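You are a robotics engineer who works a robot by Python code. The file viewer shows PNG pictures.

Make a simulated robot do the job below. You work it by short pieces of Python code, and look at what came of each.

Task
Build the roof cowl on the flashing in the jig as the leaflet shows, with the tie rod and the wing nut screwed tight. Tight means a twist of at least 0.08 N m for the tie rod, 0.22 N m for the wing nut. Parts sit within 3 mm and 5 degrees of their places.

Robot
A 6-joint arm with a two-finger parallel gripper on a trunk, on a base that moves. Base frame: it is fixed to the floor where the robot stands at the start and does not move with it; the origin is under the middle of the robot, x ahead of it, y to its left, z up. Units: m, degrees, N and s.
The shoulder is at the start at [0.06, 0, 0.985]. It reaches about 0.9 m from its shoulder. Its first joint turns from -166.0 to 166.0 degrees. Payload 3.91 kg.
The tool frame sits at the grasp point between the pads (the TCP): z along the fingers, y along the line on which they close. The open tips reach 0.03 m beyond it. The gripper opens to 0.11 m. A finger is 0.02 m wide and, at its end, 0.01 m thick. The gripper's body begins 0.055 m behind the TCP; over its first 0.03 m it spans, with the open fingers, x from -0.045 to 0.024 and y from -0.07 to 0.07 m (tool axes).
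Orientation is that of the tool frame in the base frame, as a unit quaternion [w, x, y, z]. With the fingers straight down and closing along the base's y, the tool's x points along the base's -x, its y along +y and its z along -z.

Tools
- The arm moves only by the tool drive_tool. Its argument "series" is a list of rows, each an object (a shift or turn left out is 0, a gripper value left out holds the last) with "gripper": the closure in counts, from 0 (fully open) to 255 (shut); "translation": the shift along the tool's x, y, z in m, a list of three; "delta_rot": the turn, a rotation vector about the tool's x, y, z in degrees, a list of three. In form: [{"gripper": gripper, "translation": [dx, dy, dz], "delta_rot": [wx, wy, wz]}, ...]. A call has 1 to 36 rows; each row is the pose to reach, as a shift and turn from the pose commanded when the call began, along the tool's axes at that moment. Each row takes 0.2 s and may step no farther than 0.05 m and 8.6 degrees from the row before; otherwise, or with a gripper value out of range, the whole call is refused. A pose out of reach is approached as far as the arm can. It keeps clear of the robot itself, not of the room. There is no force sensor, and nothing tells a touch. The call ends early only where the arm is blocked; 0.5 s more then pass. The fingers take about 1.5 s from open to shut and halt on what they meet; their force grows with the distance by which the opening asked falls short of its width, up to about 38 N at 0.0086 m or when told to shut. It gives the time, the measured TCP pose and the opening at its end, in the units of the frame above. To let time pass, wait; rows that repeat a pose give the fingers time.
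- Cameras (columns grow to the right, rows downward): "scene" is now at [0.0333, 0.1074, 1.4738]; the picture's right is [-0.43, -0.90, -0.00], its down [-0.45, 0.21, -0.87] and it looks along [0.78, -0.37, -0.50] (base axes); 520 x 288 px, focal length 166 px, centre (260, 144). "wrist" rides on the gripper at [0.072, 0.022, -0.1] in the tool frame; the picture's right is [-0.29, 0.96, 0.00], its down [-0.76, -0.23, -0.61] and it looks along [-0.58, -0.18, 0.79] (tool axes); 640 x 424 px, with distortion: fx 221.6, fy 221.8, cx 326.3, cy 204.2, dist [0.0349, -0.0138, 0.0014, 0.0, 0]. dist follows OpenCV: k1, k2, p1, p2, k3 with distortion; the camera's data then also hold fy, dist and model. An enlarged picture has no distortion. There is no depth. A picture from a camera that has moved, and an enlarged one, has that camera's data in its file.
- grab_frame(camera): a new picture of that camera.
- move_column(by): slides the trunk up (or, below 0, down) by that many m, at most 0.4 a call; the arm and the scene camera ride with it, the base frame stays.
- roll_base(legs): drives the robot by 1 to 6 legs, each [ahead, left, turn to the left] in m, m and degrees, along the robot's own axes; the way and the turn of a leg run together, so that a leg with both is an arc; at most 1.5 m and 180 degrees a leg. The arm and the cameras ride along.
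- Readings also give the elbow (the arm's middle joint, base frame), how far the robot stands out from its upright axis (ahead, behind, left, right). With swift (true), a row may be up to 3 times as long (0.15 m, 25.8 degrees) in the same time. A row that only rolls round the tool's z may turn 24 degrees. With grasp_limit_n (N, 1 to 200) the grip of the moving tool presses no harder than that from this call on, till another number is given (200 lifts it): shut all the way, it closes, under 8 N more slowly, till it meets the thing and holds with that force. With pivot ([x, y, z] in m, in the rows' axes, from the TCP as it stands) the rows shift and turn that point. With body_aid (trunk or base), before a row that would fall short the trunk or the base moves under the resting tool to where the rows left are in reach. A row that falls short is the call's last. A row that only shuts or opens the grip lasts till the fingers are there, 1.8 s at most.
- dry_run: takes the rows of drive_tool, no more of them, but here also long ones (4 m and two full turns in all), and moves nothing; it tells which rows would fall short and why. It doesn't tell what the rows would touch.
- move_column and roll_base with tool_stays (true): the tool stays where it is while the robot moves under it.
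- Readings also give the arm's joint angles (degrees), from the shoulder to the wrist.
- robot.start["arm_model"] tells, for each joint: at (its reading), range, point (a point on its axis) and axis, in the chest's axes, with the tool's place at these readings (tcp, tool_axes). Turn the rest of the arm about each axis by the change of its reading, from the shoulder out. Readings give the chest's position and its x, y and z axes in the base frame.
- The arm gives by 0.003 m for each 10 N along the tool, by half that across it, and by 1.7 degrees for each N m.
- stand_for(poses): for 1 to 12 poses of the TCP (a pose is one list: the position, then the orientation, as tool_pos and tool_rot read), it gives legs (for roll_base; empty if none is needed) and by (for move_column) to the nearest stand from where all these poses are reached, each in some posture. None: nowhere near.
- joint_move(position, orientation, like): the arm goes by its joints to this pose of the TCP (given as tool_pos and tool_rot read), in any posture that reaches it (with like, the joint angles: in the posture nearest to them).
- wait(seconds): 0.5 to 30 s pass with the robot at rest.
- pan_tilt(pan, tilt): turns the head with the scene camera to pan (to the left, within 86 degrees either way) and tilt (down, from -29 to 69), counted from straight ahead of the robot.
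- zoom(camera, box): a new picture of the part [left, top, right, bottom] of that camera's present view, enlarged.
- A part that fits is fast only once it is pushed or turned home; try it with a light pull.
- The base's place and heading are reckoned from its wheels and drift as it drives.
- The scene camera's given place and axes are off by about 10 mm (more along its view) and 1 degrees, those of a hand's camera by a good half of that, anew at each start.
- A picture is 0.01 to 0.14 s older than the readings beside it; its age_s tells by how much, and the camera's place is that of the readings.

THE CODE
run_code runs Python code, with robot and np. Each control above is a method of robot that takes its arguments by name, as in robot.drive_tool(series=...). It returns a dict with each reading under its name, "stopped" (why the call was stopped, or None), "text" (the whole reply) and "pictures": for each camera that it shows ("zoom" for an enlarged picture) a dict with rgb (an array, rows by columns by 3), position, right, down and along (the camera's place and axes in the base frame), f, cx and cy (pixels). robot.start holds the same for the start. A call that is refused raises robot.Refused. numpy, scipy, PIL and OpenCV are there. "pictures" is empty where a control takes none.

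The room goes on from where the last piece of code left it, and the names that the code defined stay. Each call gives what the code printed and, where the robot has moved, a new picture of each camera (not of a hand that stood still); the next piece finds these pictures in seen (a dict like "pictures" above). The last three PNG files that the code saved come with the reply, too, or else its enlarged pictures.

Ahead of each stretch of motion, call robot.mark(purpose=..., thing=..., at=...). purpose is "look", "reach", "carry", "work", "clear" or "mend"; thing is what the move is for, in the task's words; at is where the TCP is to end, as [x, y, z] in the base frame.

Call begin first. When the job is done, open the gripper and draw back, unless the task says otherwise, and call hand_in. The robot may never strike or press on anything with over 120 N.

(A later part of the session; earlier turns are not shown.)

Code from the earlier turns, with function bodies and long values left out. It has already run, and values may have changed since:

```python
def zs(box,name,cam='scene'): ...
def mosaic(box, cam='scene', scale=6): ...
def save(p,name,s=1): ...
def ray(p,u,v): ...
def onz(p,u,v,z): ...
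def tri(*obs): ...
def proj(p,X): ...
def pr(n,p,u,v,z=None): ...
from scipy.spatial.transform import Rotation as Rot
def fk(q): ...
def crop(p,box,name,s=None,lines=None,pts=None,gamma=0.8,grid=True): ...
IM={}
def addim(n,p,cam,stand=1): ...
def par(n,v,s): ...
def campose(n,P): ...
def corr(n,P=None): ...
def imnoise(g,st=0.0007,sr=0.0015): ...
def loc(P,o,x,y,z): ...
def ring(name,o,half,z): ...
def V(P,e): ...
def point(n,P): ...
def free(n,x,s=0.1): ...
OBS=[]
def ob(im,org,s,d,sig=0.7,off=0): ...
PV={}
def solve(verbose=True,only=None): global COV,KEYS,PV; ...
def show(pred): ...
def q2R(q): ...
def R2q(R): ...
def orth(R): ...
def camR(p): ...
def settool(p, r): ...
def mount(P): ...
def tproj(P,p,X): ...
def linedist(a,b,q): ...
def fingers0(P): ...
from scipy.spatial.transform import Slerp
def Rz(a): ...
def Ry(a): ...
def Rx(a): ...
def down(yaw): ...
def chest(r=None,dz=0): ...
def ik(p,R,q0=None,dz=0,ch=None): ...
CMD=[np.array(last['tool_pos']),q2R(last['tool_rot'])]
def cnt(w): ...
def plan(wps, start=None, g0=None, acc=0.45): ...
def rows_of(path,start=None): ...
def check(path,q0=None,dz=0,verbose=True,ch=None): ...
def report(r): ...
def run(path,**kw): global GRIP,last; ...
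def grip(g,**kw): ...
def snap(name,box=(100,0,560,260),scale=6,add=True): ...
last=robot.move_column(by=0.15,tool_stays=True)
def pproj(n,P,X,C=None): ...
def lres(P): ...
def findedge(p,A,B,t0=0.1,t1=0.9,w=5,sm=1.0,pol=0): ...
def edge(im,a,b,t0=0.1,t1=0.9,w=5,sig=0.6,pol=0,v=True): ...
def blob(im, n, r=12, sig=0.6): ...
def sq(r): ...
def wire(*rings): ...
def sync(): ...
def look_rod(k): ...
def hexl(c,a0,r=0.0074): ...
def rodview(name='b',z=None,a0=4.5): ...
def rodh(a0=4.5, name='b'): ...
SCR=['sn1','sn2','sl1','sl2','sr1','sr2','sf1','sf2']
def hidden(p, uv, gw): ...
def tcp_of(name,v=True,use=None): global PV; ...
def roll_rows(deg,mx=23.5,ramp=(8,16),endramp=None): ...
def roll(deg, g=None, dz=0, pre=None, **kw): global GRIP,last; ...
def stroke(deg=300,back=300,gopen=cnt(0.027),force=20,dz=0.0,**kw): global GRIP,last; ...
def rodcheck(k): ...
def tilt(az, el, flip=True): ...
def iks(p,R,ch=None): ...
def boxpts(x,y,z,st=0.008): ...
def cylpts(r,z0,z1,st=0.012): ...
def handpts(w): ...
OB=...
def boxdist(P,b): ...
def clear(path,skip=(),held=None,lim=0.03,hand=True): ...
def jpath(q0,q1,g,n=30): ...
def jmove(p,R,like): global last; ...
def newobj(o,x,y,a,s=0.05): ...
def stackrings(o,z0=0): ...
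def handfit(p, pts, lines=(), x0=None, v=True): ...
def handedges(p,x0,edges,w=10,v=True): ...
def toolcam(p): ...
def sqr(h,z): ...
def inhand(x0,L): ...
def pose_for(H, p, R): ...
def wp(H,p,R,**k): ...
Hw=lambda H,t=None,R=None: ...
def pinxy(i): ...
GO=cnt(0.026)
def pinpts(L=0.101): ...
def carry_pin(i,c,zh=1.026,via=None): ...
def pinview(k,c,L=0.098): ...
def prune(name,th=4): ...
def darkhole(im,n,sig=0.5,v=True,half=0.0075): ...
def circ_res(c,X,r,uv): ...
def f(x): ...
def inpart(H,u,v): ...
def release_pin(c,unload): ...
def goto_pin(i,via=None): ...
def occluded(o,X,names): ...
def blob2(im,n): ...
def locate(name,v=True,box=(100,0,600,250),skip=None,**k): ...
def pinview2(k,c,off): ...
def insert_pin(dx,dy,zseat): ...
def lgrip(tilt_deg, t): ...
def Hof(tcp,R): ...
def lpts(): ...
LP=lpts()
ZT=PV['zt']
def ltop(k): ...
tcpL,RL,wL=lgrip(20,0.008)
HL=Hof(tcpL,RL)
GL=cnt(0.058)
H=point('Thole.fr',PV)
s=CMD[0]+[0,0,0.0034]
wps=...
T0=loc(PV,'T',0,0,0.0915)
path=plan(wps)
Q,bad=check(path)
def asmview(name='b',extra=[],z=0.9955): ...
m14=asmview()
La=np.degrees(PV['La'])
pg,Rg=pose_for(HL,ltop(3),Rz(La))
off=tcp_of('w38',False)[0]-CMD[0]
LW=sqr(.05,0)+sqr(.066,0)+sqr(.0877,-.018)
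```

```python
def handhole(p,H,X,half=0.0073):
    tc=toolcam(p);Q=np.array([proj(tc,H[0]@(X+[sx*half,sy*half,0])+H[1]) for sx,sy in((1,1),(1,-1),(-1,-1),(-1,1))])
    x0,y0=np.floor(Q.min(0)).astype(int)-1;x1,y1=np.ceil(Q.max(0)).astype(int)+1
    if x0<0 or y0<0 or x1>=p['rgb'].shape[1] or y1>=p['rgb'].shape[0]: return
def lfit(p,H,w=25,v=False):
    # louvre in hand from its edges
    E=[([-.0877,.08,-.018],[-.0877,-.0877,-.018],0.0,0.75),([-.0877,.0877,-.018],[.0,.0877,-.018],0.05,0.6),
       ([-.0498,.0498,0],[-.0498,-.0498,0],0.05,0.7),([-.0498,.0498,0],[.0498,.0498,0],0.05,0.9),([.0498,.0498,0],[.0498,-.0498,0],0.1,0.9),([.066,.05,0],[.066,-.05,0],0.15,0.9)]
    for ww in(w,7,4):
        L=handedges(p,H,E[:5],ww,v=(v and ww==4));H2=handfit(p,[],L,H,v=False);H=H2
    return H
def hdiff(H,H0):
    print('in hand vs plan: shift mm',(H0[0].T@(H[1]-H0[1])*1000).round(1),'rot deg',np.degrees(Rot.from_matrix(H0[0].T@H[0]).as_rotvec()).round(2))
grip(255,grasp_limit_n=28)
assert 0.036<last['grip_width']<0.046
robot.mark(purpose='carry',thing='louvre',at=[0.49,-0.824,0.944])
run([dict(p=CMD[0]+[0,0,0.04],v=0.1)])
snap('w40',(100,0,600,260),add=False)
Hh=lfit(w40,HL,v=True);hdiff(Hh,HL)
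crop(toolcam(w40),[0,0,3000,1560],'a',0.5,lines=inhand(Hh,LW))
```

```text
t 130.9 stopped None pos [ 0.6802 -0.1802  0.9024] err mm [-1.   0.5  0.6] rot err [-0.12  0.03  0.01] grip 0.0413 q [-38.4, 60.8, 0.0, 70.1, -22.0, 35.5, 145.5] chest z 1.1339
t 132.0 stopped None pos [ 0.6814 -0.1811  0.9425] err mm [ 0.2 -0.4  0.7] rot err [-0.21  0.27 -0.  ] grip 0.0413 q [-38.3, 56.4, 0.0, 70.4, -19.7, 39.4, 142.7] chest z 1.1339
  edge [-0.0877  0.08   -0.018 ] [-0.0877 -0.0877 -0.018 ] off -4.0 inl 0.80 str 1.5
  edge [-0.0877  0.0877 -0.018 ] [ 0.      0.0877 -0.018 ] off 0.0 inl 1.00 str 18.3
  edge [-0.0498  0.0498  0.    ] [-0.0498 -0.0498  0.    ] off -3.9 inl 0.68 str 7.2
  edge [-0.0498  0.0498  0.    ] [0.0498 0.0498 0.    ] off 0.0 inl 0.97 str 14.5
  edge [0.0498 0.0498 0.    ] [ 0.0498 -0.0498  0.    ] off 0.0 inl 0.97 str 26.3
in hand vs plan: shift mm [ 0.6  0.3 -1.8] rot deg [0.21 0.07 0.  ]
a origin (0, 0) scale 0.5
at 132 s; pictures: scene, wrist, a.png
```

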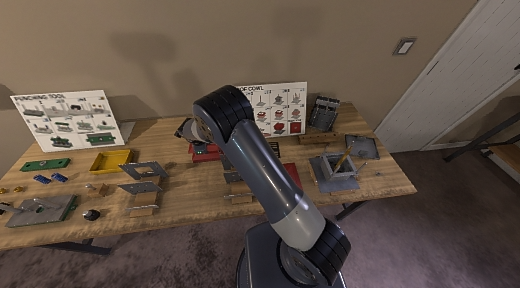

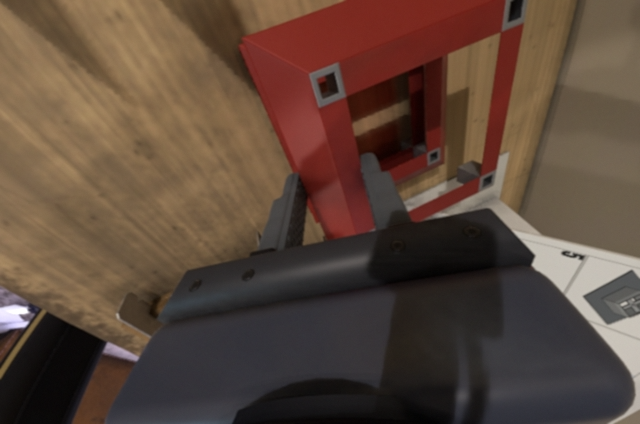

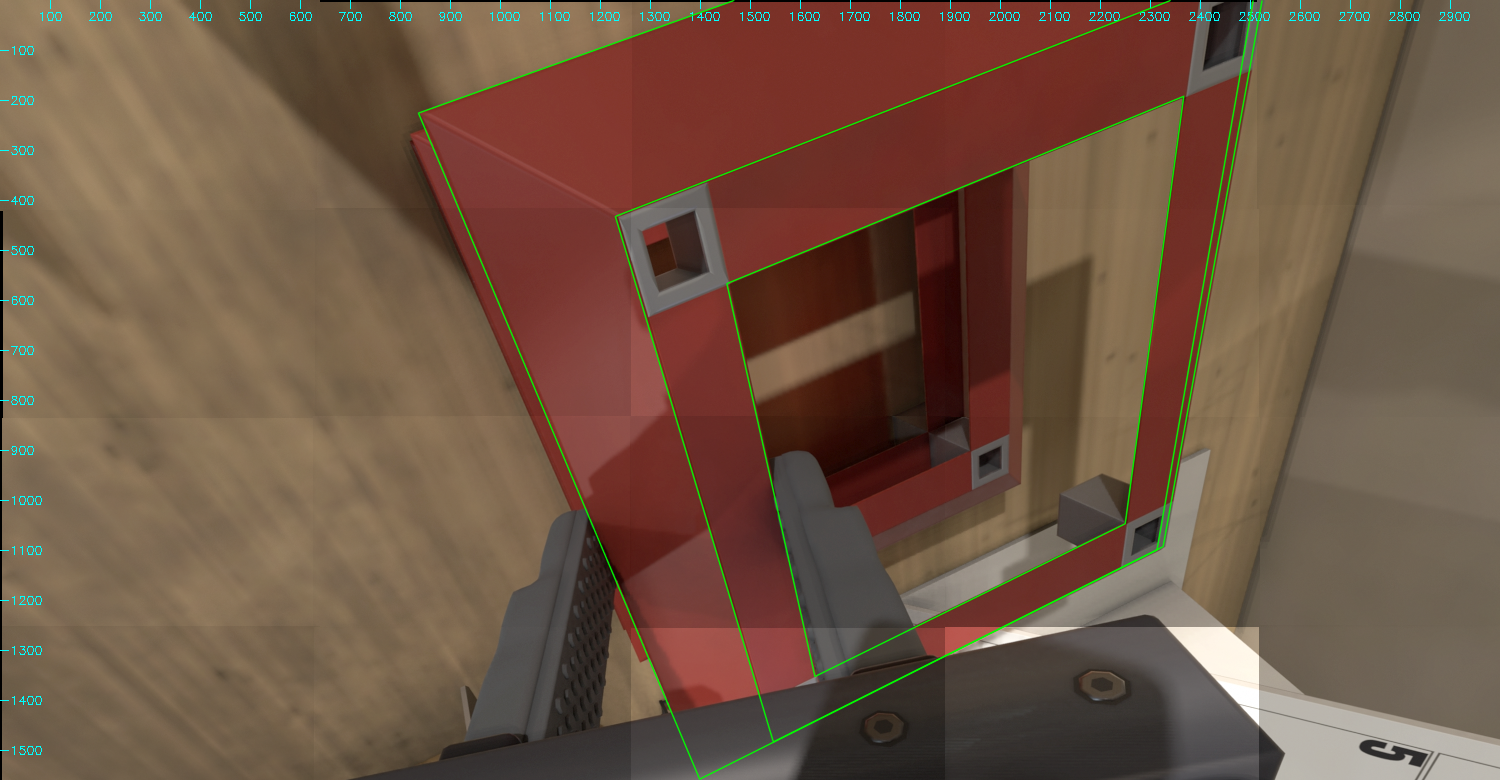

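```python
def V3(*a): return np.array(a,float)
def lpick(d,s=0.5,org=(0,0),sig=2.5):
    M={'nl_oo':(-.066,.066,0),'nl_io':(-.05,.066,0),'nl_ii':(-.05,.05,0),'nl_oi':(-.066,.05,0),'nl':(-.058,.058,0),'fl_ii':(.05,.05,0),'fr_ii':(.05,-.05,0),'fr_io':(.05,-.066,0),'fr_oi':(.066,-.05,0),'fr':(.058,-.058,0),'fl':(.058,.058,0),'nr':(-.058,-.058,0),'fr_iib':(.05,-.05,-.024),'fr_iob':(.05,-.066,-.024)}
    return [(V3(*M[k]),np.array(org)+np.array(v)/s,sig) for k,v in d.items()]
PK=lpick({'nl_oo':(619,217),'nl_io':(706,184),'nl_ii':(727,283),'nl_oi':(649,315),'nl':(676.3,251.5),'fl_ii':(1187,96),'fr_ii':(1129,524),'fr_io':(1122,567),'fr_oi':(1169,504),'fr':(1146,534),'fr_iob':(1057,535)})
def lfit2(p,H,PK=(),w=6,v=False):
    E=[([-.0498,.0498,0],[-.0498,-.0498,0],0.05,0.45),([-.0498,.0498,0],[.0498,.0498,0],0.05,0.9),([.0498,.0498,0],[.0498,-.0498,0],0.1,0.9),([.0498,-.0498,0],[-.0498,-.0498,0],0.15,0.6)]
    return handfit(p,list(PK),handedges(p,H,E,w,v),H)
Hh=handfit(w40,PK,[],HL);Hh=lfit2(w40,Hh,PK,v=True);hdiff(Hh,HL)
newobj('U',PV['Tx'],PV['Ty'],PV['Ta'],0.003);stackrings('U',0.0015);addim('m14',m14,'s')
solve(False,only=lambda k:k[0]=='U')
for a,b,t0,t1 in[('nl','nr',0.15,0.85),('fl','nl',0.15,0.8),('fr','nr',0.2,0.8),('fl','fr',0.2,0.7)]: edge('m14','Uout.'+a,'Uout.'+b,t0,t1,w=2,sig=0.4)
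solve(False);show(lambda k:k[0] in'UTA')
cs=corr('m14');U0=loc(PV,'U',0,0,0.0915);Ua=np.degrees(PV['Ua'])
for c,u,v in[('fl',265,231),('fr',733,187),('nl',473,654),('nr',979,599)]:
    print(c,((onz(cs,90+u/3.2,40+v/3.2,0.9955)-point('Uhole.'+c,PV))*1000).round(1))
print('rod',onz(cs,90+703/3.2,40+286/3.2,1.041))
def carry_louvre(H,zh=1.028):
    P=LP@H[0].T+H[1];cur=Hw(H)
    wps=[wp(H,cur[1]+[-0.01,-0.015,1.04-cur[1][2]],Rz(La),b=0.05),wp(H,[0.68,-0.48,1.10],Rz(4),b=0.1),wp(H,np.r_[U0[:2]+[0.004,0.01],1.10],Rz(Ua),b=0.02),wp(H,np.r_[U0[:2],1.06],Rz(Ua),v=0.12,b=0.01),wp(H,np.r_[U0[:2],zh],Rz(Ua),v=0.08)]
    path=plan(wps);clear(path,held=(0.042,P),lim=0.04);Q,bad=check(path);assert not bad;return path
OB['louv']=OB['louv'][:6]+(ZT+0.048,)
path=carry_louvre(Hh)
```

```text
in hand: shift mm [-0.2  0.6  3. ] rot [-0.81  0.24  0.1 ] max res 3.9 sd [0.18 0.11 0.62 0.41 0.17 0.09]
  edge [-0.0498  0.0498  0.    ] [-0.0498 -0.0498  0.    ] off 2.0 inl 0.75 str 11.5
  edge [-0.0498  0.0498  0.    ] [0.0498 0.0498 0.    ] off -3.1 inl 0.95 str 14.9
  edge [0.0498 0.0498 0.    ] [ 0.0498 -0.0498  0.    ] off 5.6 inl 0.97 str 25.3
  edge [ 0.0498 -0.0498  0.    ] [-0.0498 -0.0498  0.    ] off -0.0 inl 1.00 str 28.5
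in hand: shift mm [ 0.2 -0.2 -0.2] rot [ 0.47 -0.2  -0.1 ] max res 3.1 sd [0.1  0.09 0.29 0.17 0.12 0.07]
in hand vs plan: shift mm [ 1.3  0.  -2.6] rot deg [ 0.04 -0.34  0.02]
  m14 Uout.nl-Uout.nr off -0.5 inl 1.00 str 23.3 True
  m14 Uout.fl-Uout.nl off 0.2 inl 1.00 str 15.9 True
  m14 Uout.fr-Uout.nr off 0.0 inl 1.00 str 16.7 True
  m14 Uout.fl-Uout.fr off -0.7 inl 1.00 str 8.9 True
Ax=0.5655±0.0002, Ay=-0.8198±0.0003, Aa=0.0575±0.0012, Tx=0.5656±0.0002, Ty=-0.8193±0.0003, Ta=0.0632±0.0012, Ux=0.5661±0.0003, Uy=-0.8192±0.0003, Ua=0.0589±0.0045
fl [ 0.   0.5 85.1]
fr [-0.1 -0.4 85.1]
nl [-0.1 -0.3 85.1]
nr [-0.1  0.3 85.1]
rod [ 0.5659 -0.8205  1.041 ]
clearance {'tall': (0.0312, 0), 'leaf': (0.035, 3), 'rod': (0.029, 22), 'postnl': (0.007, 22), 'postfl': (0.007, 22), 'postnr': (0.007, 22), 'postfr': (0.007, 22)}
rows 23 bad [] end q [ 59.  23.   0. 109.  26.  40.  13.] max step [ 9.  6.  0.  6.  4.  4. 11.]
at 132 s; pictures: none, as the robot has not moved
```

```python
run(path)
def louvview(k,H,z=0.9955):
    t,R=locate(k,box=(100,0,600,260));p=IM[k][0]
    W=Hw(H,t,R);print('louvre centre - stack mm',((W[1]-U0)*1000).round(1),'rot',np.degrees(Rot.from_matrix(W[0]@Rz(Ua).T).as_rotvec()).round(2))
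    posts=[(point('Uhole.'+c,PV),np.r_[point('Uhole.'+c,PV)[:2],z]) for c in('fl','fr','nl','nr')]
    crop(corr(k),[600,0,2800,1500],'a',0.68,lines=inhand(W,LW)+posts,pts=[b for a,b in posts]+[point(n,PV) for n in SCR])
    m=mosaic([300,110,386,206]);addim('mt',m,'s');m['grp']='m4';cs=corr('mt')
    crop(cs,[60,100,460,480],'b',2.8,lines=inhand(W,LW+sqr(.066,-.024))+posts)
    return W
OPEN=set()
W=louvview('w41',Hh)
```

```text
t 137.8 stopped None pos [ 0.4887 -0.8223  1.0399] err mm [-0.6  1.4 -0.4] rot err [-0.2  -0.06 -0.03] grip 0.0413 q [58.0, 22.5, 0.0, 109.7, 26.1, 39.6, 14.2] chest z 1.134
w41 tcp by picture [ 0.489  -0.8233  1.0407] minus cmd mm [-0.3  0.4  0.3] rot [-0.2  -0.04 -0.09] ['sn1', 'sn2', 'sl2'] res 0.6
louvre centre - stack mm [ -0.3   0.2 117.9] rot [-0.2  -0.04 -0.09]
a origin (600, 0) scale 0.68
b origin (60, 100) scale 2.8
at 138 s; pictures: scene, wrist, a.png, b.png
```

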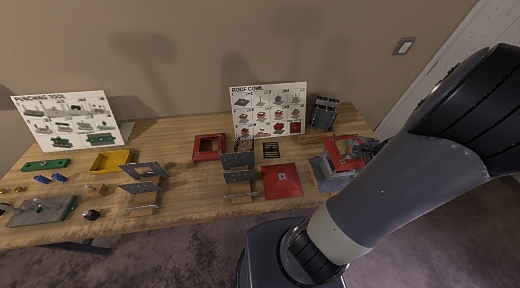

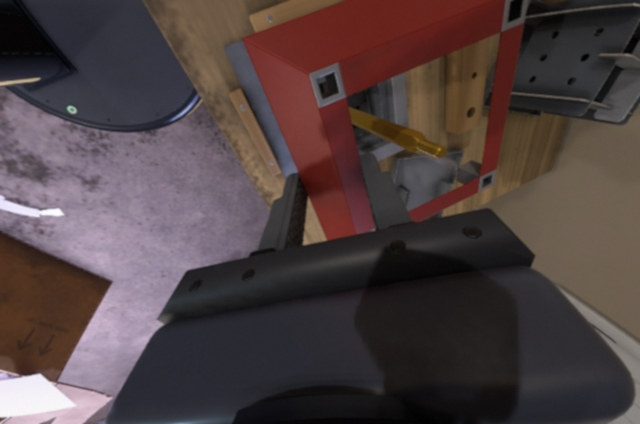

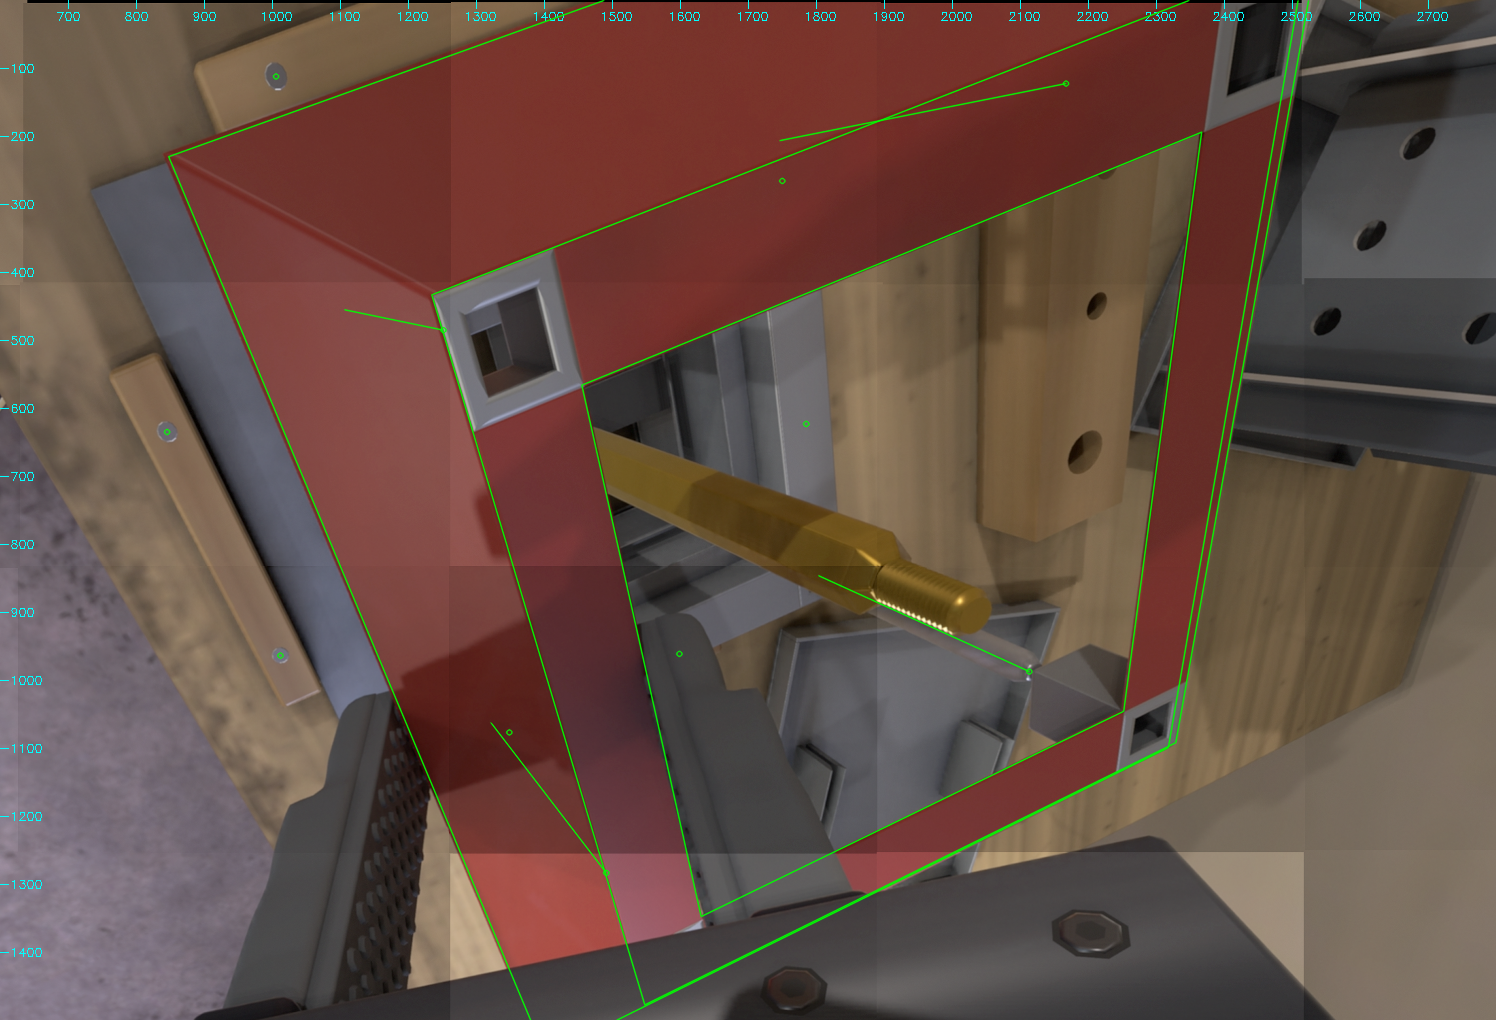

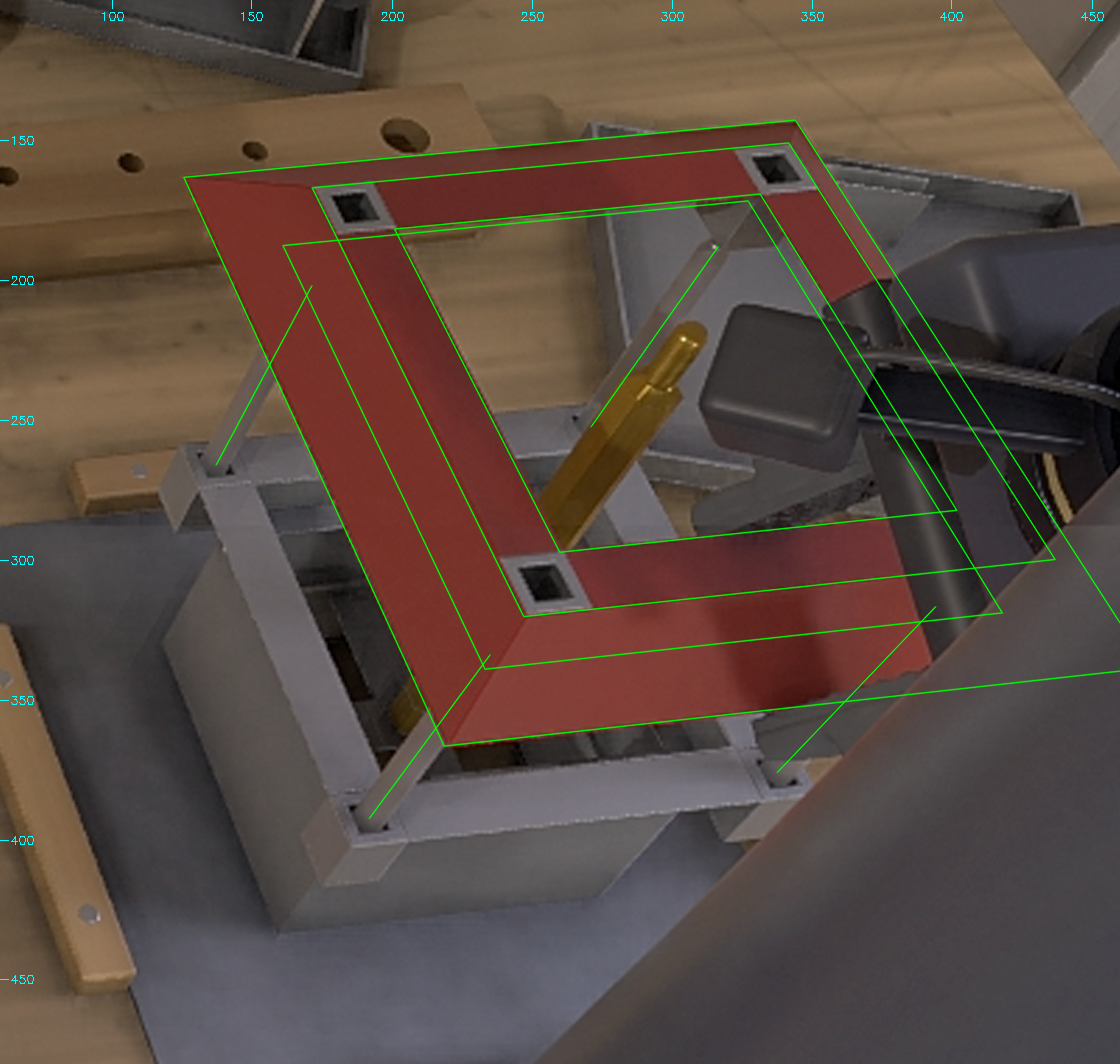

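```python
run([dict(p=CMD[0]+[0.0002,-0.0001,-0.028],v=0.06,b=0.002),dict(p=CMD[0]+[0.0002,-0.0001,-0.041],v=0.03)])
W=louvview('w42',Hh)
```

```text
t 139.1 stopped None pos [ 0.4901 -0.8241  0.9985] err mm [ 0.6 -0.3 -0.8] rot err [-0.12  0.02 -0.01] grip 0.0413 q [57.9, 28.6, 0.0, 111.3, 31.1, 32.9, 8.1] chest z 1.134
w42 tcp by picture [ 0.4899 -0.8239  0.9987] minus cmd mm [ 0.4 -0.1 -0.7] rot [-0.05  0.04 -0.08] ['sn1', 'sl2'] res 0.3
louvre centre - stack mm [ 0.6 -0.3 75.8] rot [-0.05  0.04 -0.08]
a origin (600, 0) scale 0.68
b origin (60, 100) scale 2.8
at 139 s; pictures: scene, wrist, a.png, b.png
```

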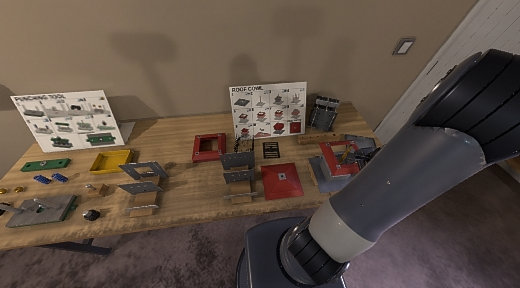

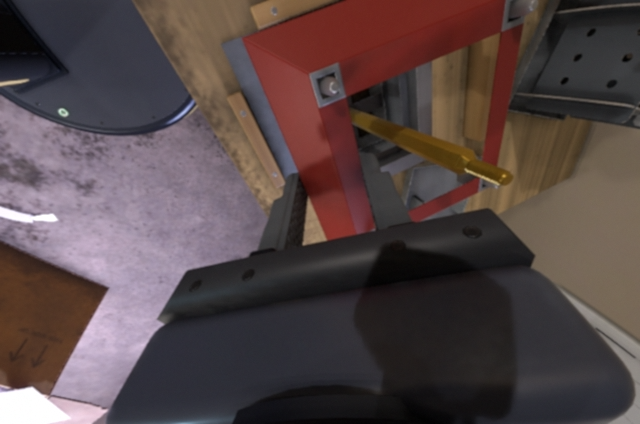

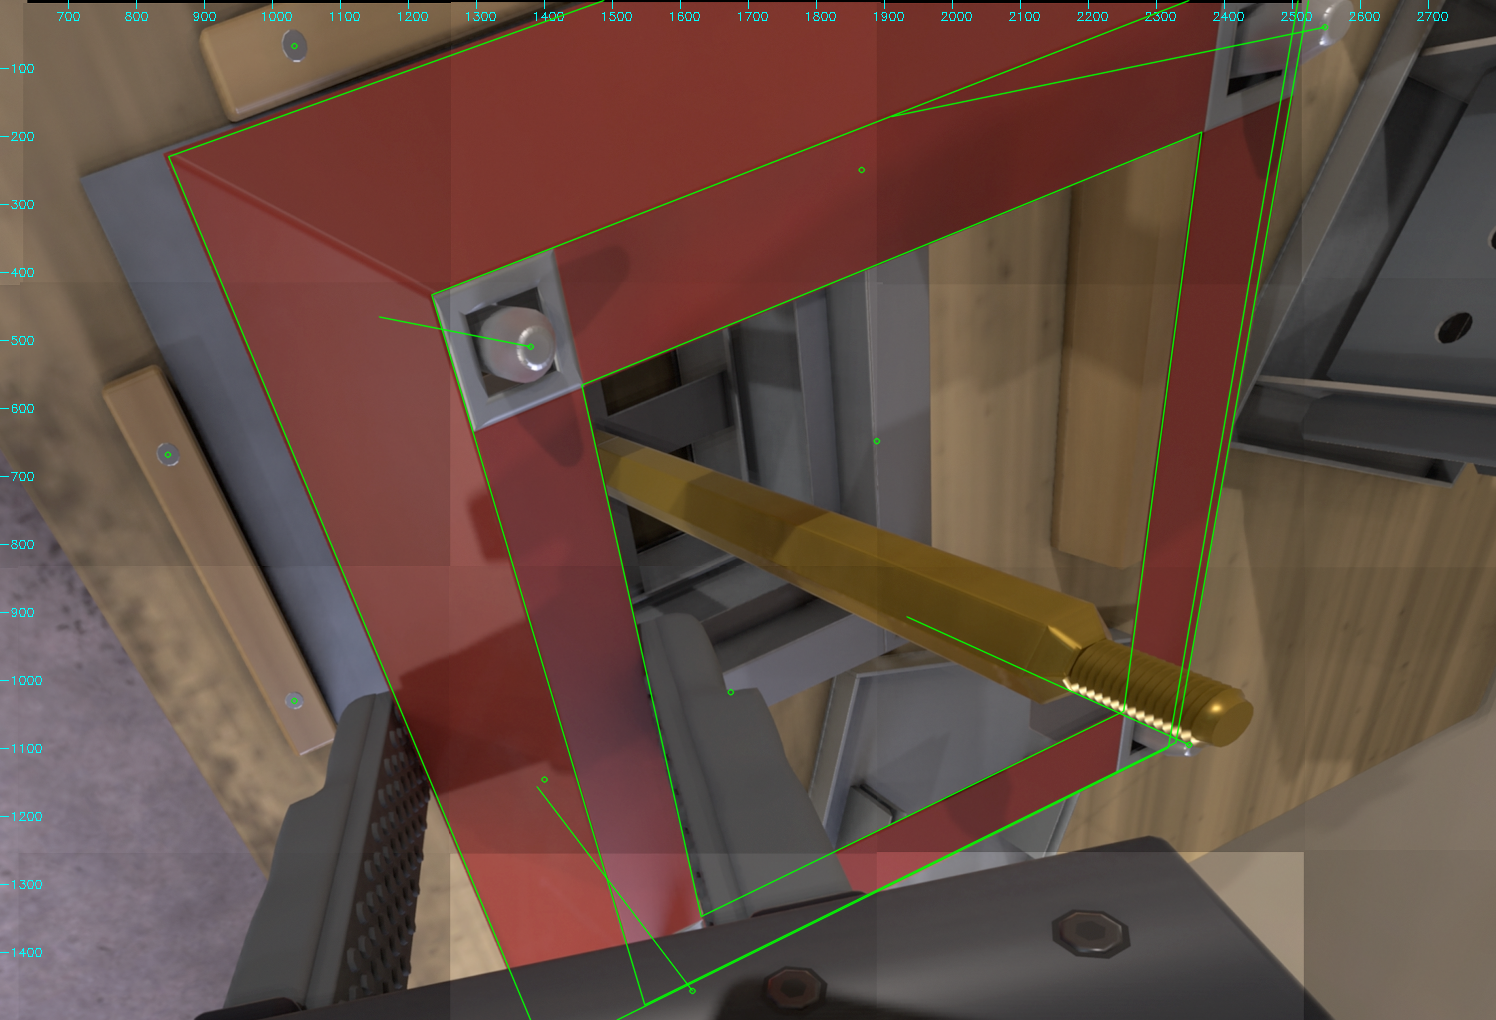

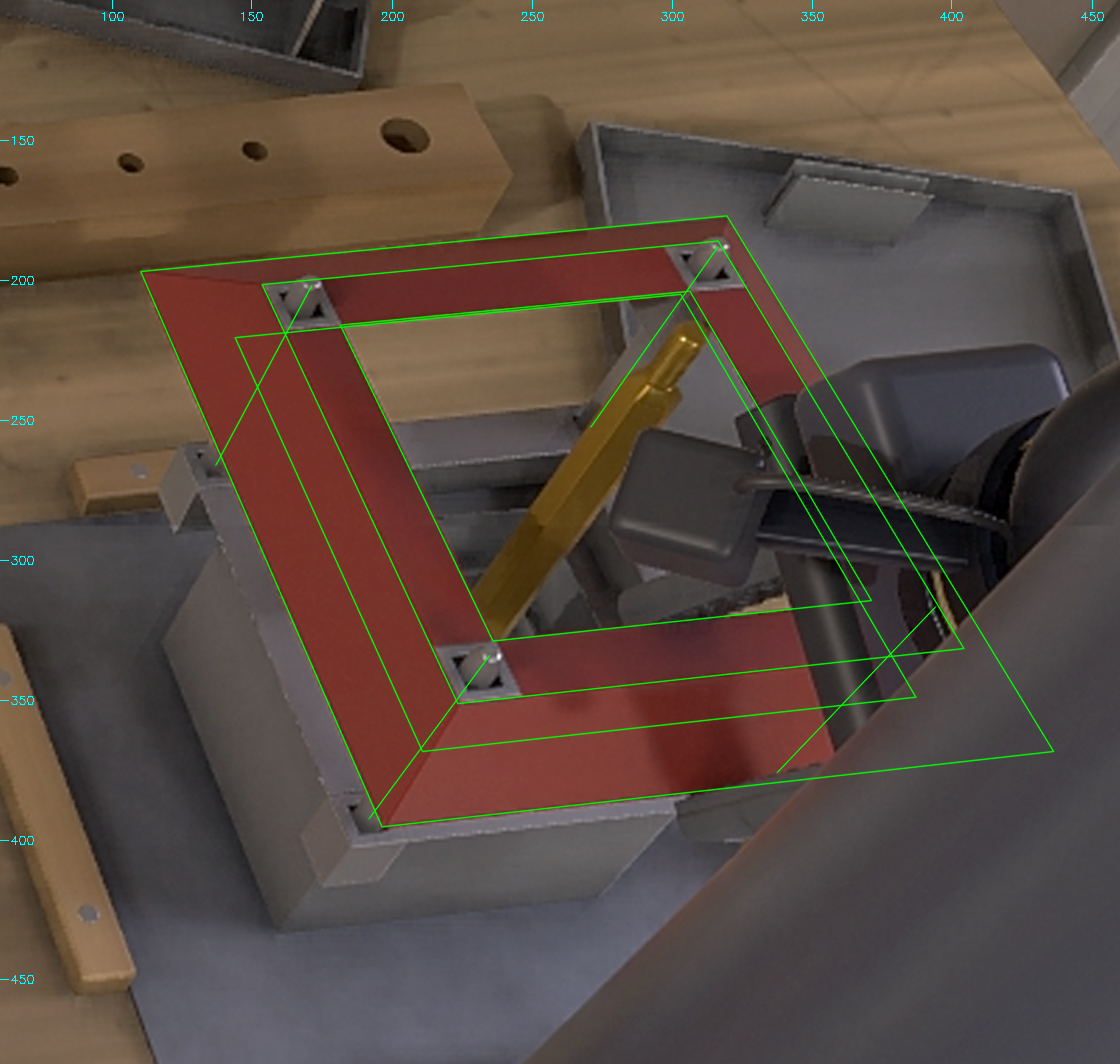

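```python
run([dict(p=CMD[0]+[-0.0003,0.0002,-0.047],v=0.07,b=0.002),dict(p=CMD[0]+[-0.0003,0.0002,-0.0522],v=0.025)])
W=louvview('w43',Hh)
assert abs(W[1][2]-U0[2]-0.024)<0.002
```

```text
t 140.6 stopped None pos [ 0.4912 -0.8229  0.9471] err mm [ 2.   0.7 -0. ] rot err [-0.2  -0.06 -0.03] grip 0.0413 q [57.9, 36.8, 0.0, 112.3, 40.9, 25.3, -3.1] chest z 1.134
w43 tcp by picture [ 0.4898 -0.8231  0.9472] minus cmd mm [0.6 0.5 0.1] rot [-0.16  0.02 -0.08] ['sn1'] res 0.1
louvre centre - stack mm [ 0.5  0.5 24.4] rot [-0.16  0.02 -0.08]
a origin (600, 0) scale 0.68
b origin (60, 100) scale 2.8
at 141 s; pictures: scene, wrist, a.png, b.png
```

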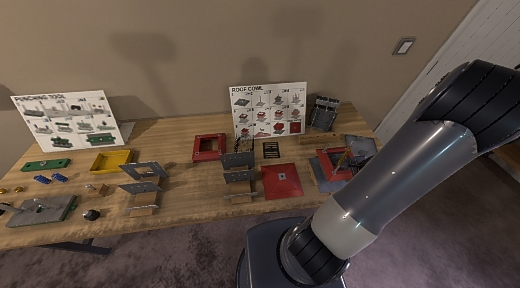

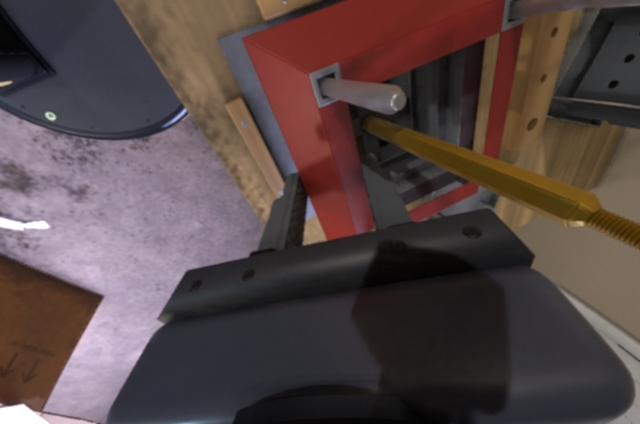

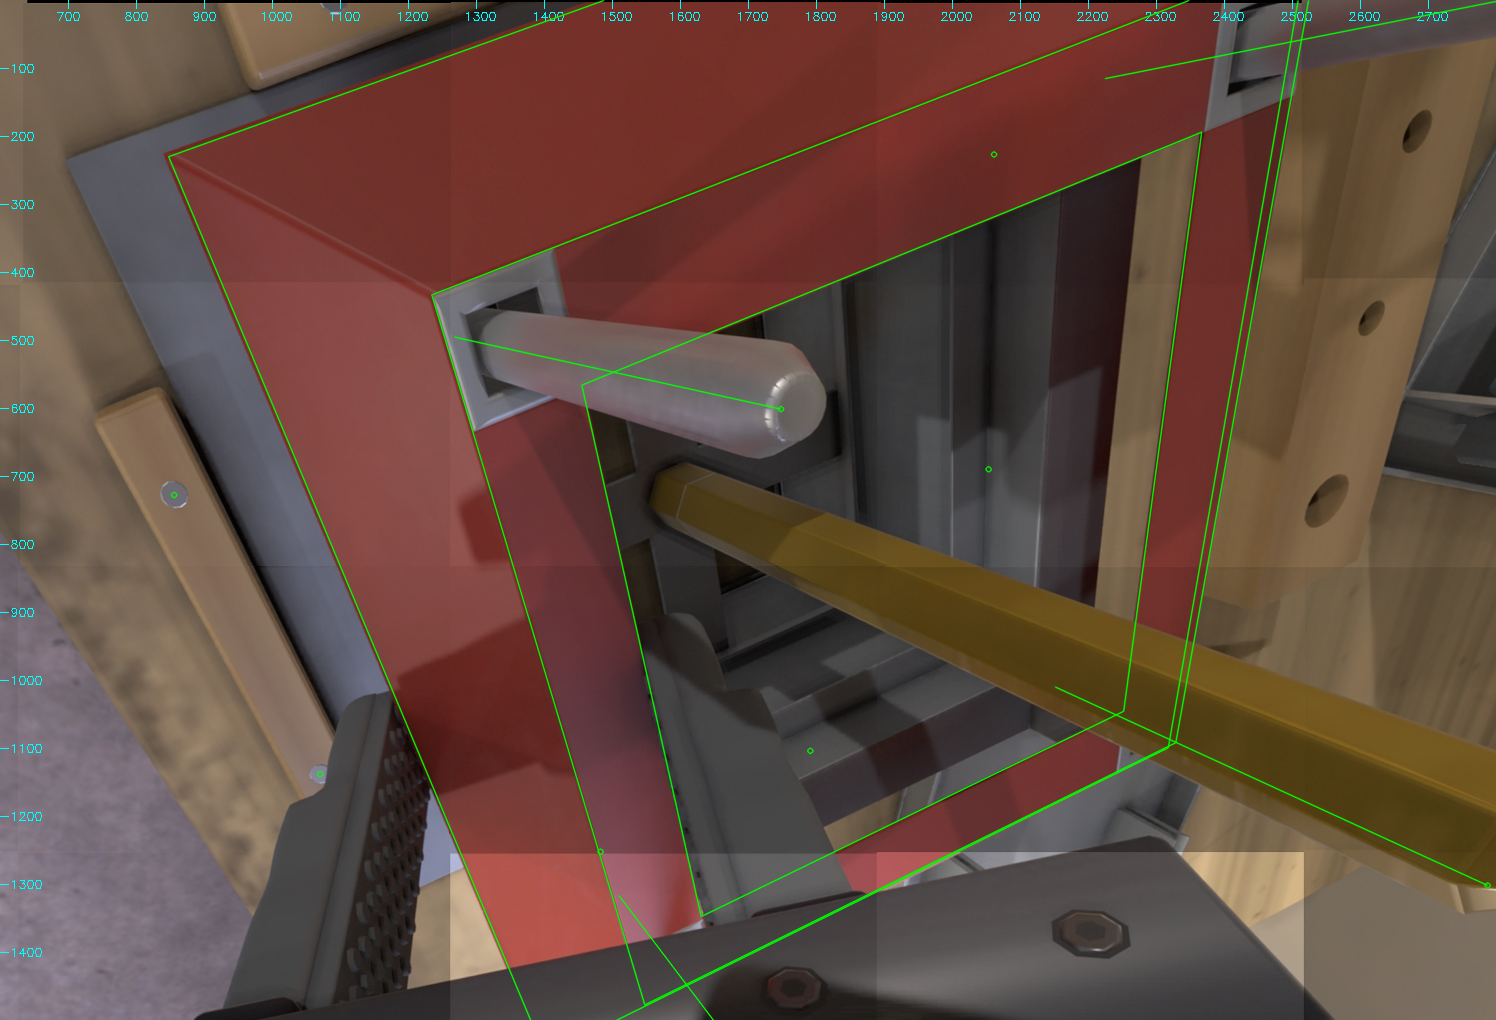

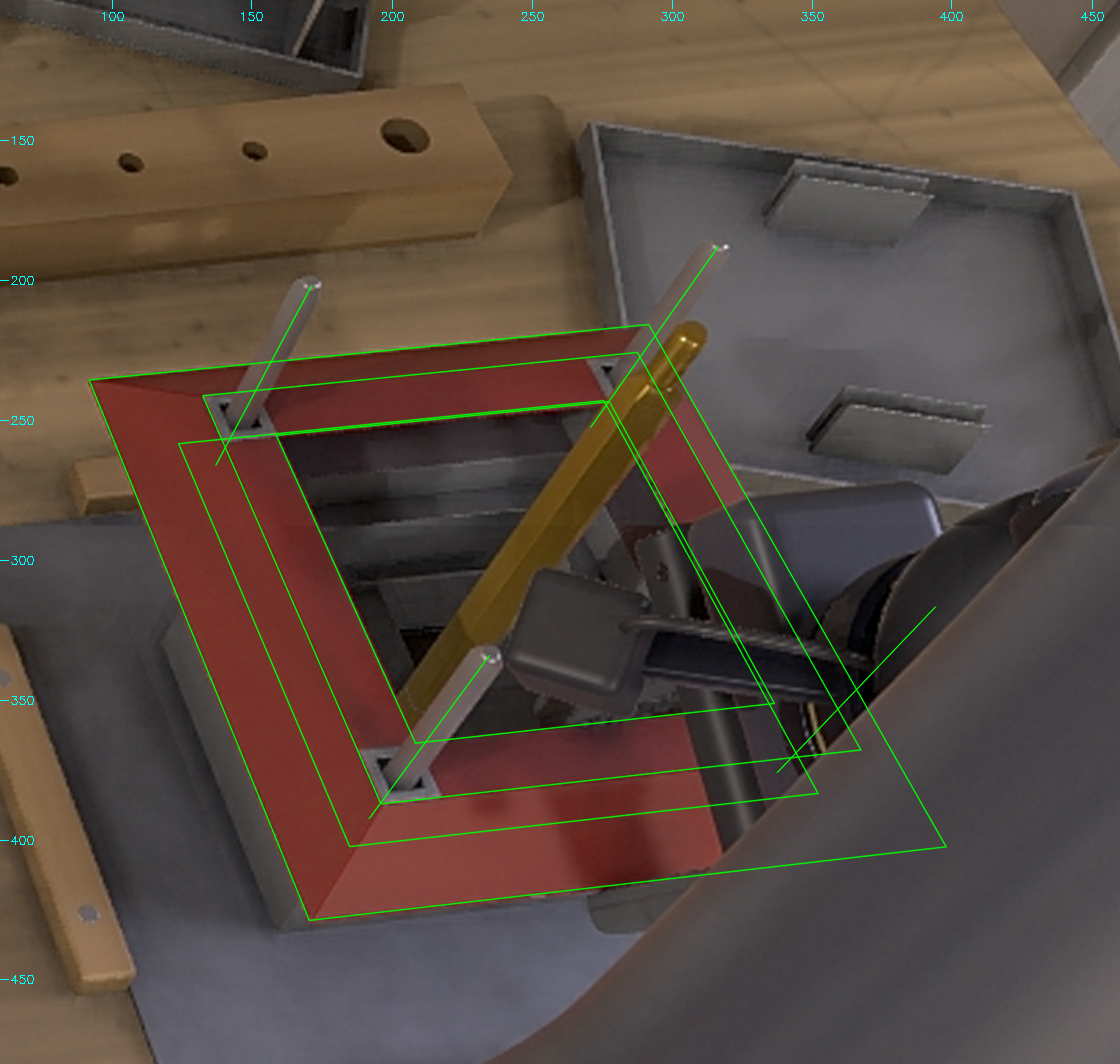

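```python
def louvrings(o,k):
    ring(o+'hole',o,'Lp',0.024*k);ring(o+'in',o,'Li',0.024*k);ring(o+'flat',o,'Lf',0.024*k);ring(o+'rim',o,'Lo',0.024*k-0.0176)
def leave_louvre(pg,Rg,back=0.045):
    s=CMD[0].copy();z=CMD[1][:,2]
    robot.mark(purpose='clear',thing='louvre',at=[float(x) for x in s-z*0.1])
    grip(GL)
    robot.mark(purpose='reach',thing='louvre',at=[float(x) for x in pg])
    a=s-z*0.06
    wps=[dict(p=a,v=0.12,b=0.015),dict(p=[a[0]-0.005,a[1],1.075],b=0.03),dict(p=[0.53,-0.62,1.10],b=0.1),dict(p=[0.625,-0.28,1.075],R=Rg,b=0.08),dict(p=pg-Rg[:,2]*0.12,R=Rg,b=0.04),dict(p=pg-Rg[:,2]*back,v=0.15)]
    path=plan(wps);clear(path,lim=0.03);Q,bad=check(path);assert not bad
    run(path)
def seelouvre(name,o,k):
    snap(name,(100,0,600,260)); imnoise(name,0.001,0.001)
    newobj(o,PV['Lx'],PV['Ly'],PV['La'],0.003);louvrings(o,k);solve(False,only=lambda x:x[:len(o)]==o and len(x)==len(o)+1)
    for c in('fl','fr','nl','nr'):
        r_=darkhole(name,o+'hole.'+c)
        if r_ and 0.0085<r_[1]<0.0102: OBS.append((name,o+'hole.'+c,*r_[0],2))
    solve(False,only=lambda x:x[:len(o)]==o and len(x)==len(o)+1 or x.startswith(name+'_'))
    show(lambda x:x[:len(o)]==o and len(x)==len(o)+1)
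    crop(corr(name),[0,0,3000,1560],'a',0.5,lines=wire(o+'in',o+'flat',o+'rim'))
pg,Rg=pose_for(HL,ltop(2),Rz(La))
OB['louvs']=(U0[0],U0[1],Ua,0.066,0.066,U0[2],U0[2]+0.024)
leave_louvre(pg,Rg)
seelouvre('w44','M',2);m15=asmview()
```

```text
t 141.1 stopped None pos [ 0.4901 -0.8235  0.9475] err mm [0.9 0.1 0.4] rot err [-0.21  0.1  -0.03] grip 0.0573 q [57.9, 36.9, 0.0, 112.2, 40.8, 25.3, -3.0] chest z 1.1341
clearance {'tall': (0.0279, 22), 'louv': (0.0231, 23), 'rod': (0.0245, 0), 'stack': (0.0264, 0), 'tube': (0.0279, 0), 'postnr': (0.0236, 0), 'louvs': (0.0024, 0)}
rows 24 bad [] end q [-40.  58.   0.  73. -22.  36. 147.] max step [10.  6.  0.  6.  5.  6. 13.]
t 147.0 stopped None pos [ 0.666  -0.1818  0.9184] err mm [-0.3 -0.6 -0.1] rot err [-0.19 -0.05 -0.01] grip 0.0573 q [-39.5, 57.6, 0.0, 73.2, -22.4, 35.7, 146.9] chest z 1.1349
  hole w44 Mhole.fr [-1.  2.] side mm 9.26
  hole w44 Mhole.nl [0.5 7.3] side mm 9.58
  hole w44 Mhole.nr [-0.2  1.6] side mm 9.3
Mx=0.7573±0.0010, My=-0.1756±0.0010, Ma=0.0697±0.0023
a origin (0, 0) scale 0.5
b origin (90, 40) scale 3.2
at 147 s; pictures: scene, wrist, a.png, b.png
```

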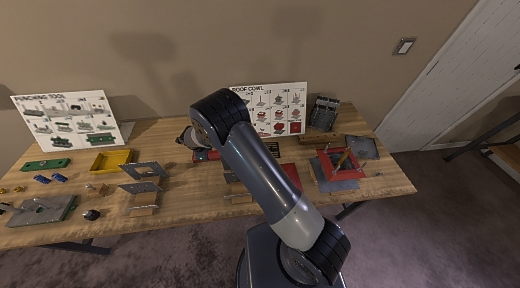

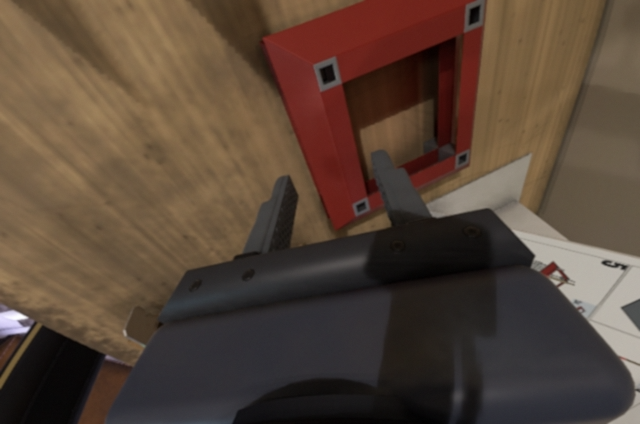

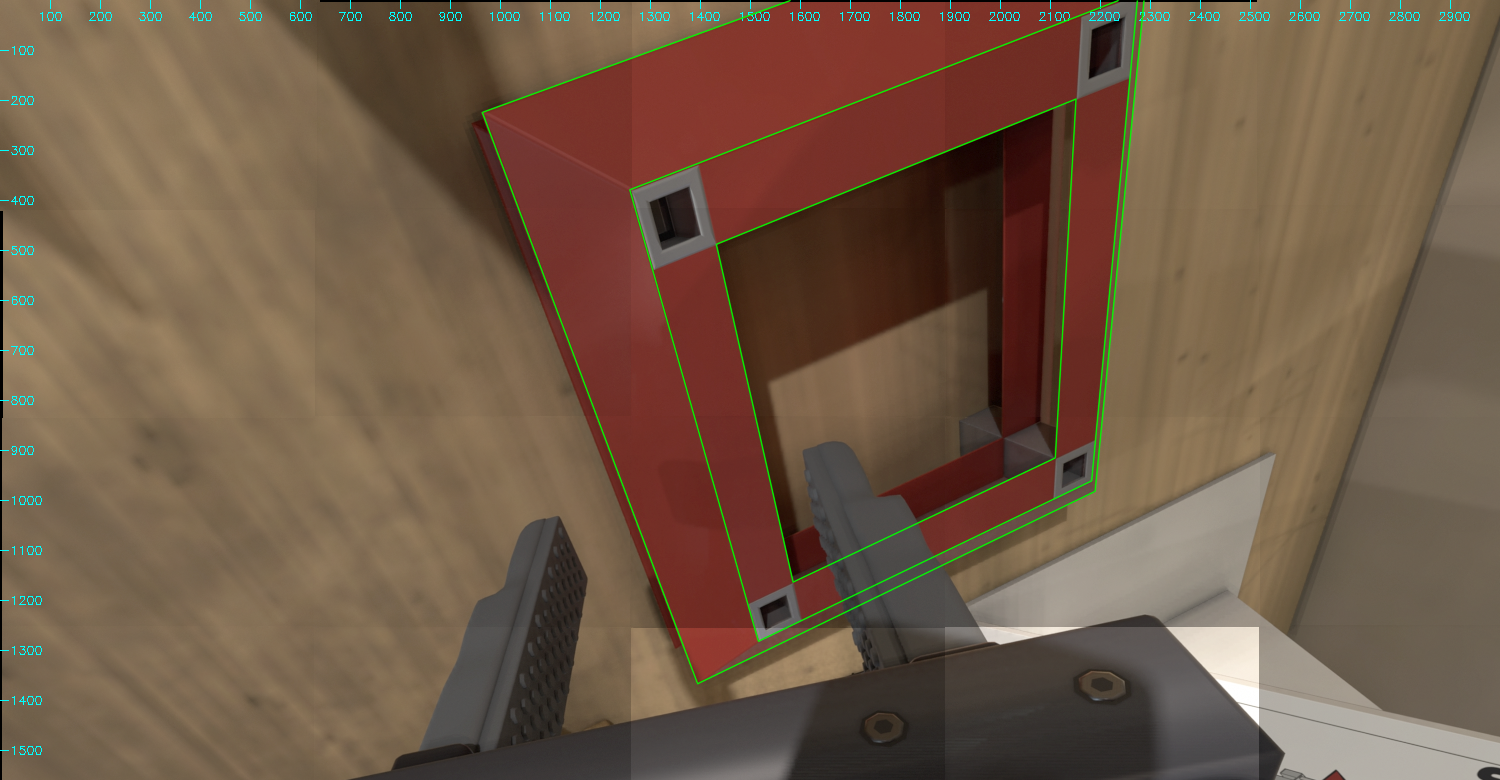

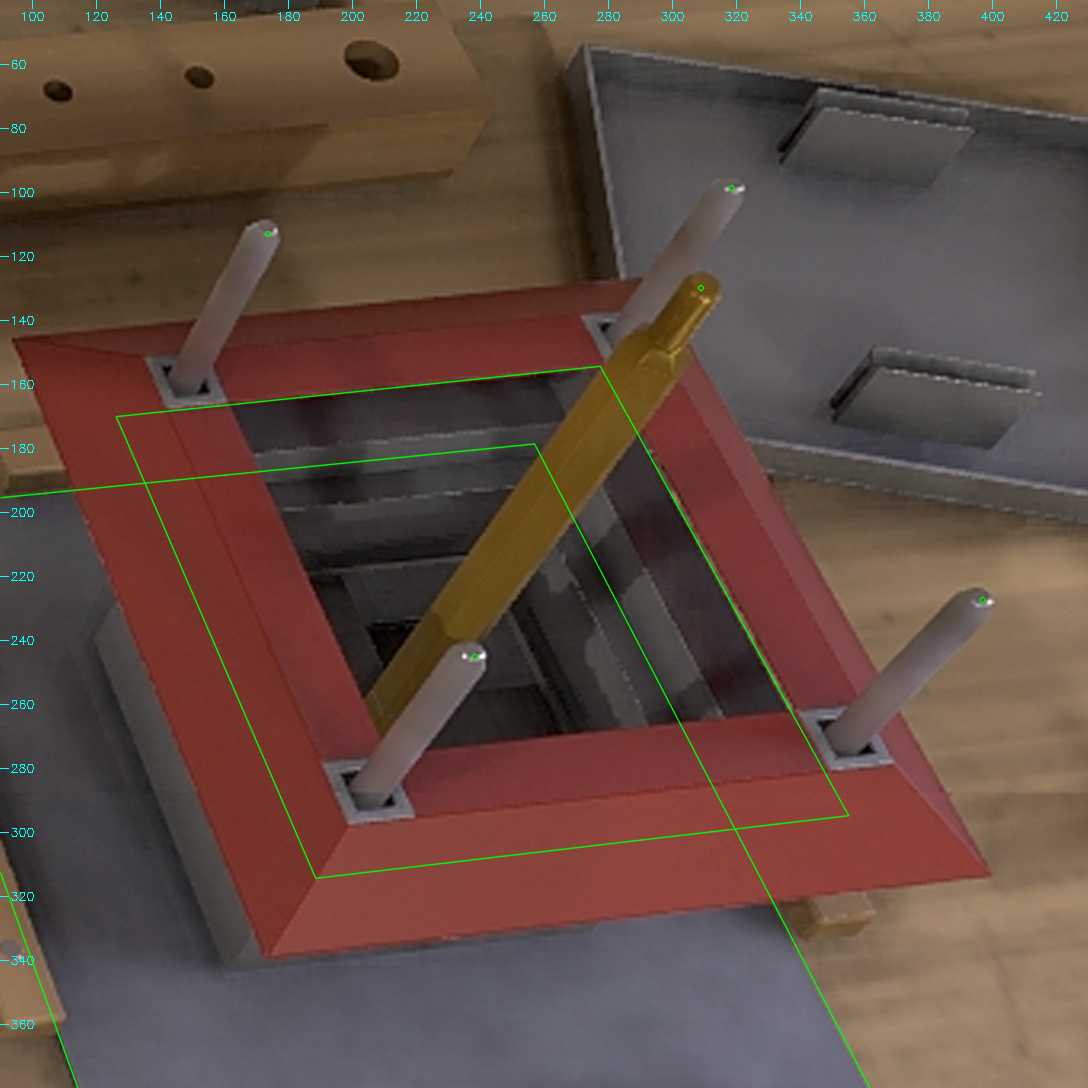

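```python
pg,Rg=pose_for(HL,loc(PV,'M',0,0,0.048),Rz(np.degrees(PV['Ma'])))
run([dict(p=pg+[0.0003,0,0.0005],R=Rg,v=0.08)])
grip(255,grasp_limit_n=28); assert 0.038<last['grip_width']<0.044
robot.mark(purpose='carry',thing='louvre',at=[0.49,-0.824,0.971])
OB['louv']=OB['louv'][:6]+(ZT+0.024,)
path=carry_louvre(Hh);run(path)
snap('w45',(100,0,600,260),add=False)
H2=lfit2(w45,Hh,w=16);H2=lfit2(w45,H2,w=5,v=True);hdiff(H2,Hh)
W=louvview('w46',H2)
```

```text
t 148.2 stopped None pos [ 0.6817 -0.1812  0.8775] err mm [-0.4 -0.4  0.8] rot err [-0.19 -0.05 -0.08] grip 0.0573 q [-38.3, 63.6, 0.0, 69.4, -23.3, 33.3, 147.0] chest z 1.1349
t 149.7 stopped None pos [ 0.683  -0.1818  0.8771] err mm [ 0.9 -1.   0.4] rot err [-0.19 -0.05 -0.08] grip 0.0417 q [-38.4, 63.8, 0.0, 69.3, -23.3, 33.4, 147.0] chest z 1.1349
clearance {'table': (0.0281, 0), 'tall': (0.0244, 1), 'rackblk': (0.0385, 0), 'louv': (0.0054, 0), 'leaf': (0.0329, 5), 'rod': (0.029, 23), 'postnl': (0.007, 23), 'postfl': (0.007, 23), 'postnr': (0.007, 23), 'postfr': (0.007, 23)}
rows 24 bad [] end q [ 58.  23.   0. 109.  26.  40.  14.] max step [ 9.  6.  0.  7.  4.  4. 11.]
t 155.5 stopped None pos [ 0.4884 -0.8239  1.0408] err mm [-0.9 -0.2  0.5] rot err [-0.1   0.02 -0.17] grip 0.0417 q [58.1, 22.7, 0.0, 109.5, 26.0, 39.6, 14.2] chest z 1.1337
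in hand: shift mm [ 0.7 -0.3 -1.5] rot [ 0.29  0.27 -0.08] max res 0.0 sd [0.16 0.76 0.6  0.63 0.29 0.15]
  edge [-0.0498  0.0498  0.    ] [-0.0498 -0.0498  0.    ] off -2.5 inl 0.57 str 12.1
  edge [-0.0498  0.0498  0.    ] [0.0498 0.0498 0.    ] off 0.0 inl 0.90 str 11.9
  edge [0.0498 0.0498 0.    ] [ 0.0498 -0.0498  0.    ] off -0.0 inl 0.97 str 14.1
  edge [ 0.0498 -0.0498  0.    ] [-0.0498 -0.0498  0.    ] off -0.0 inl 0.97 str 20.4
in hand: shift mm [-0.   0.2  0.1] rot [ 0.15 -0.05  0.03] max res 0.2 sd [0.13 0.11 0.37 0.2  0.16 0.1 ]
in hand vs plan: shift mm [-0.6  0.7  1.3] rot deg [0.18 0.44 0.12]
w46 tcp by picture [ 0.4888 -0.8243  1.0405] minus cmd mm [-0.5 -0.6  0.1] rot [-0.1   0.02 -0.17] ['sn1', 'sn2', 'sl2'] res 0.1
louvre centre - stack mm [ -1.1  -0.2 118.9] rot [ 0.06  0.47 -0.06]
a origin (600, 0) scale 0.68
b origin (60, 100) scale 2.8
at 155 s; pictures: scene, wrist, a.png, b.png
```

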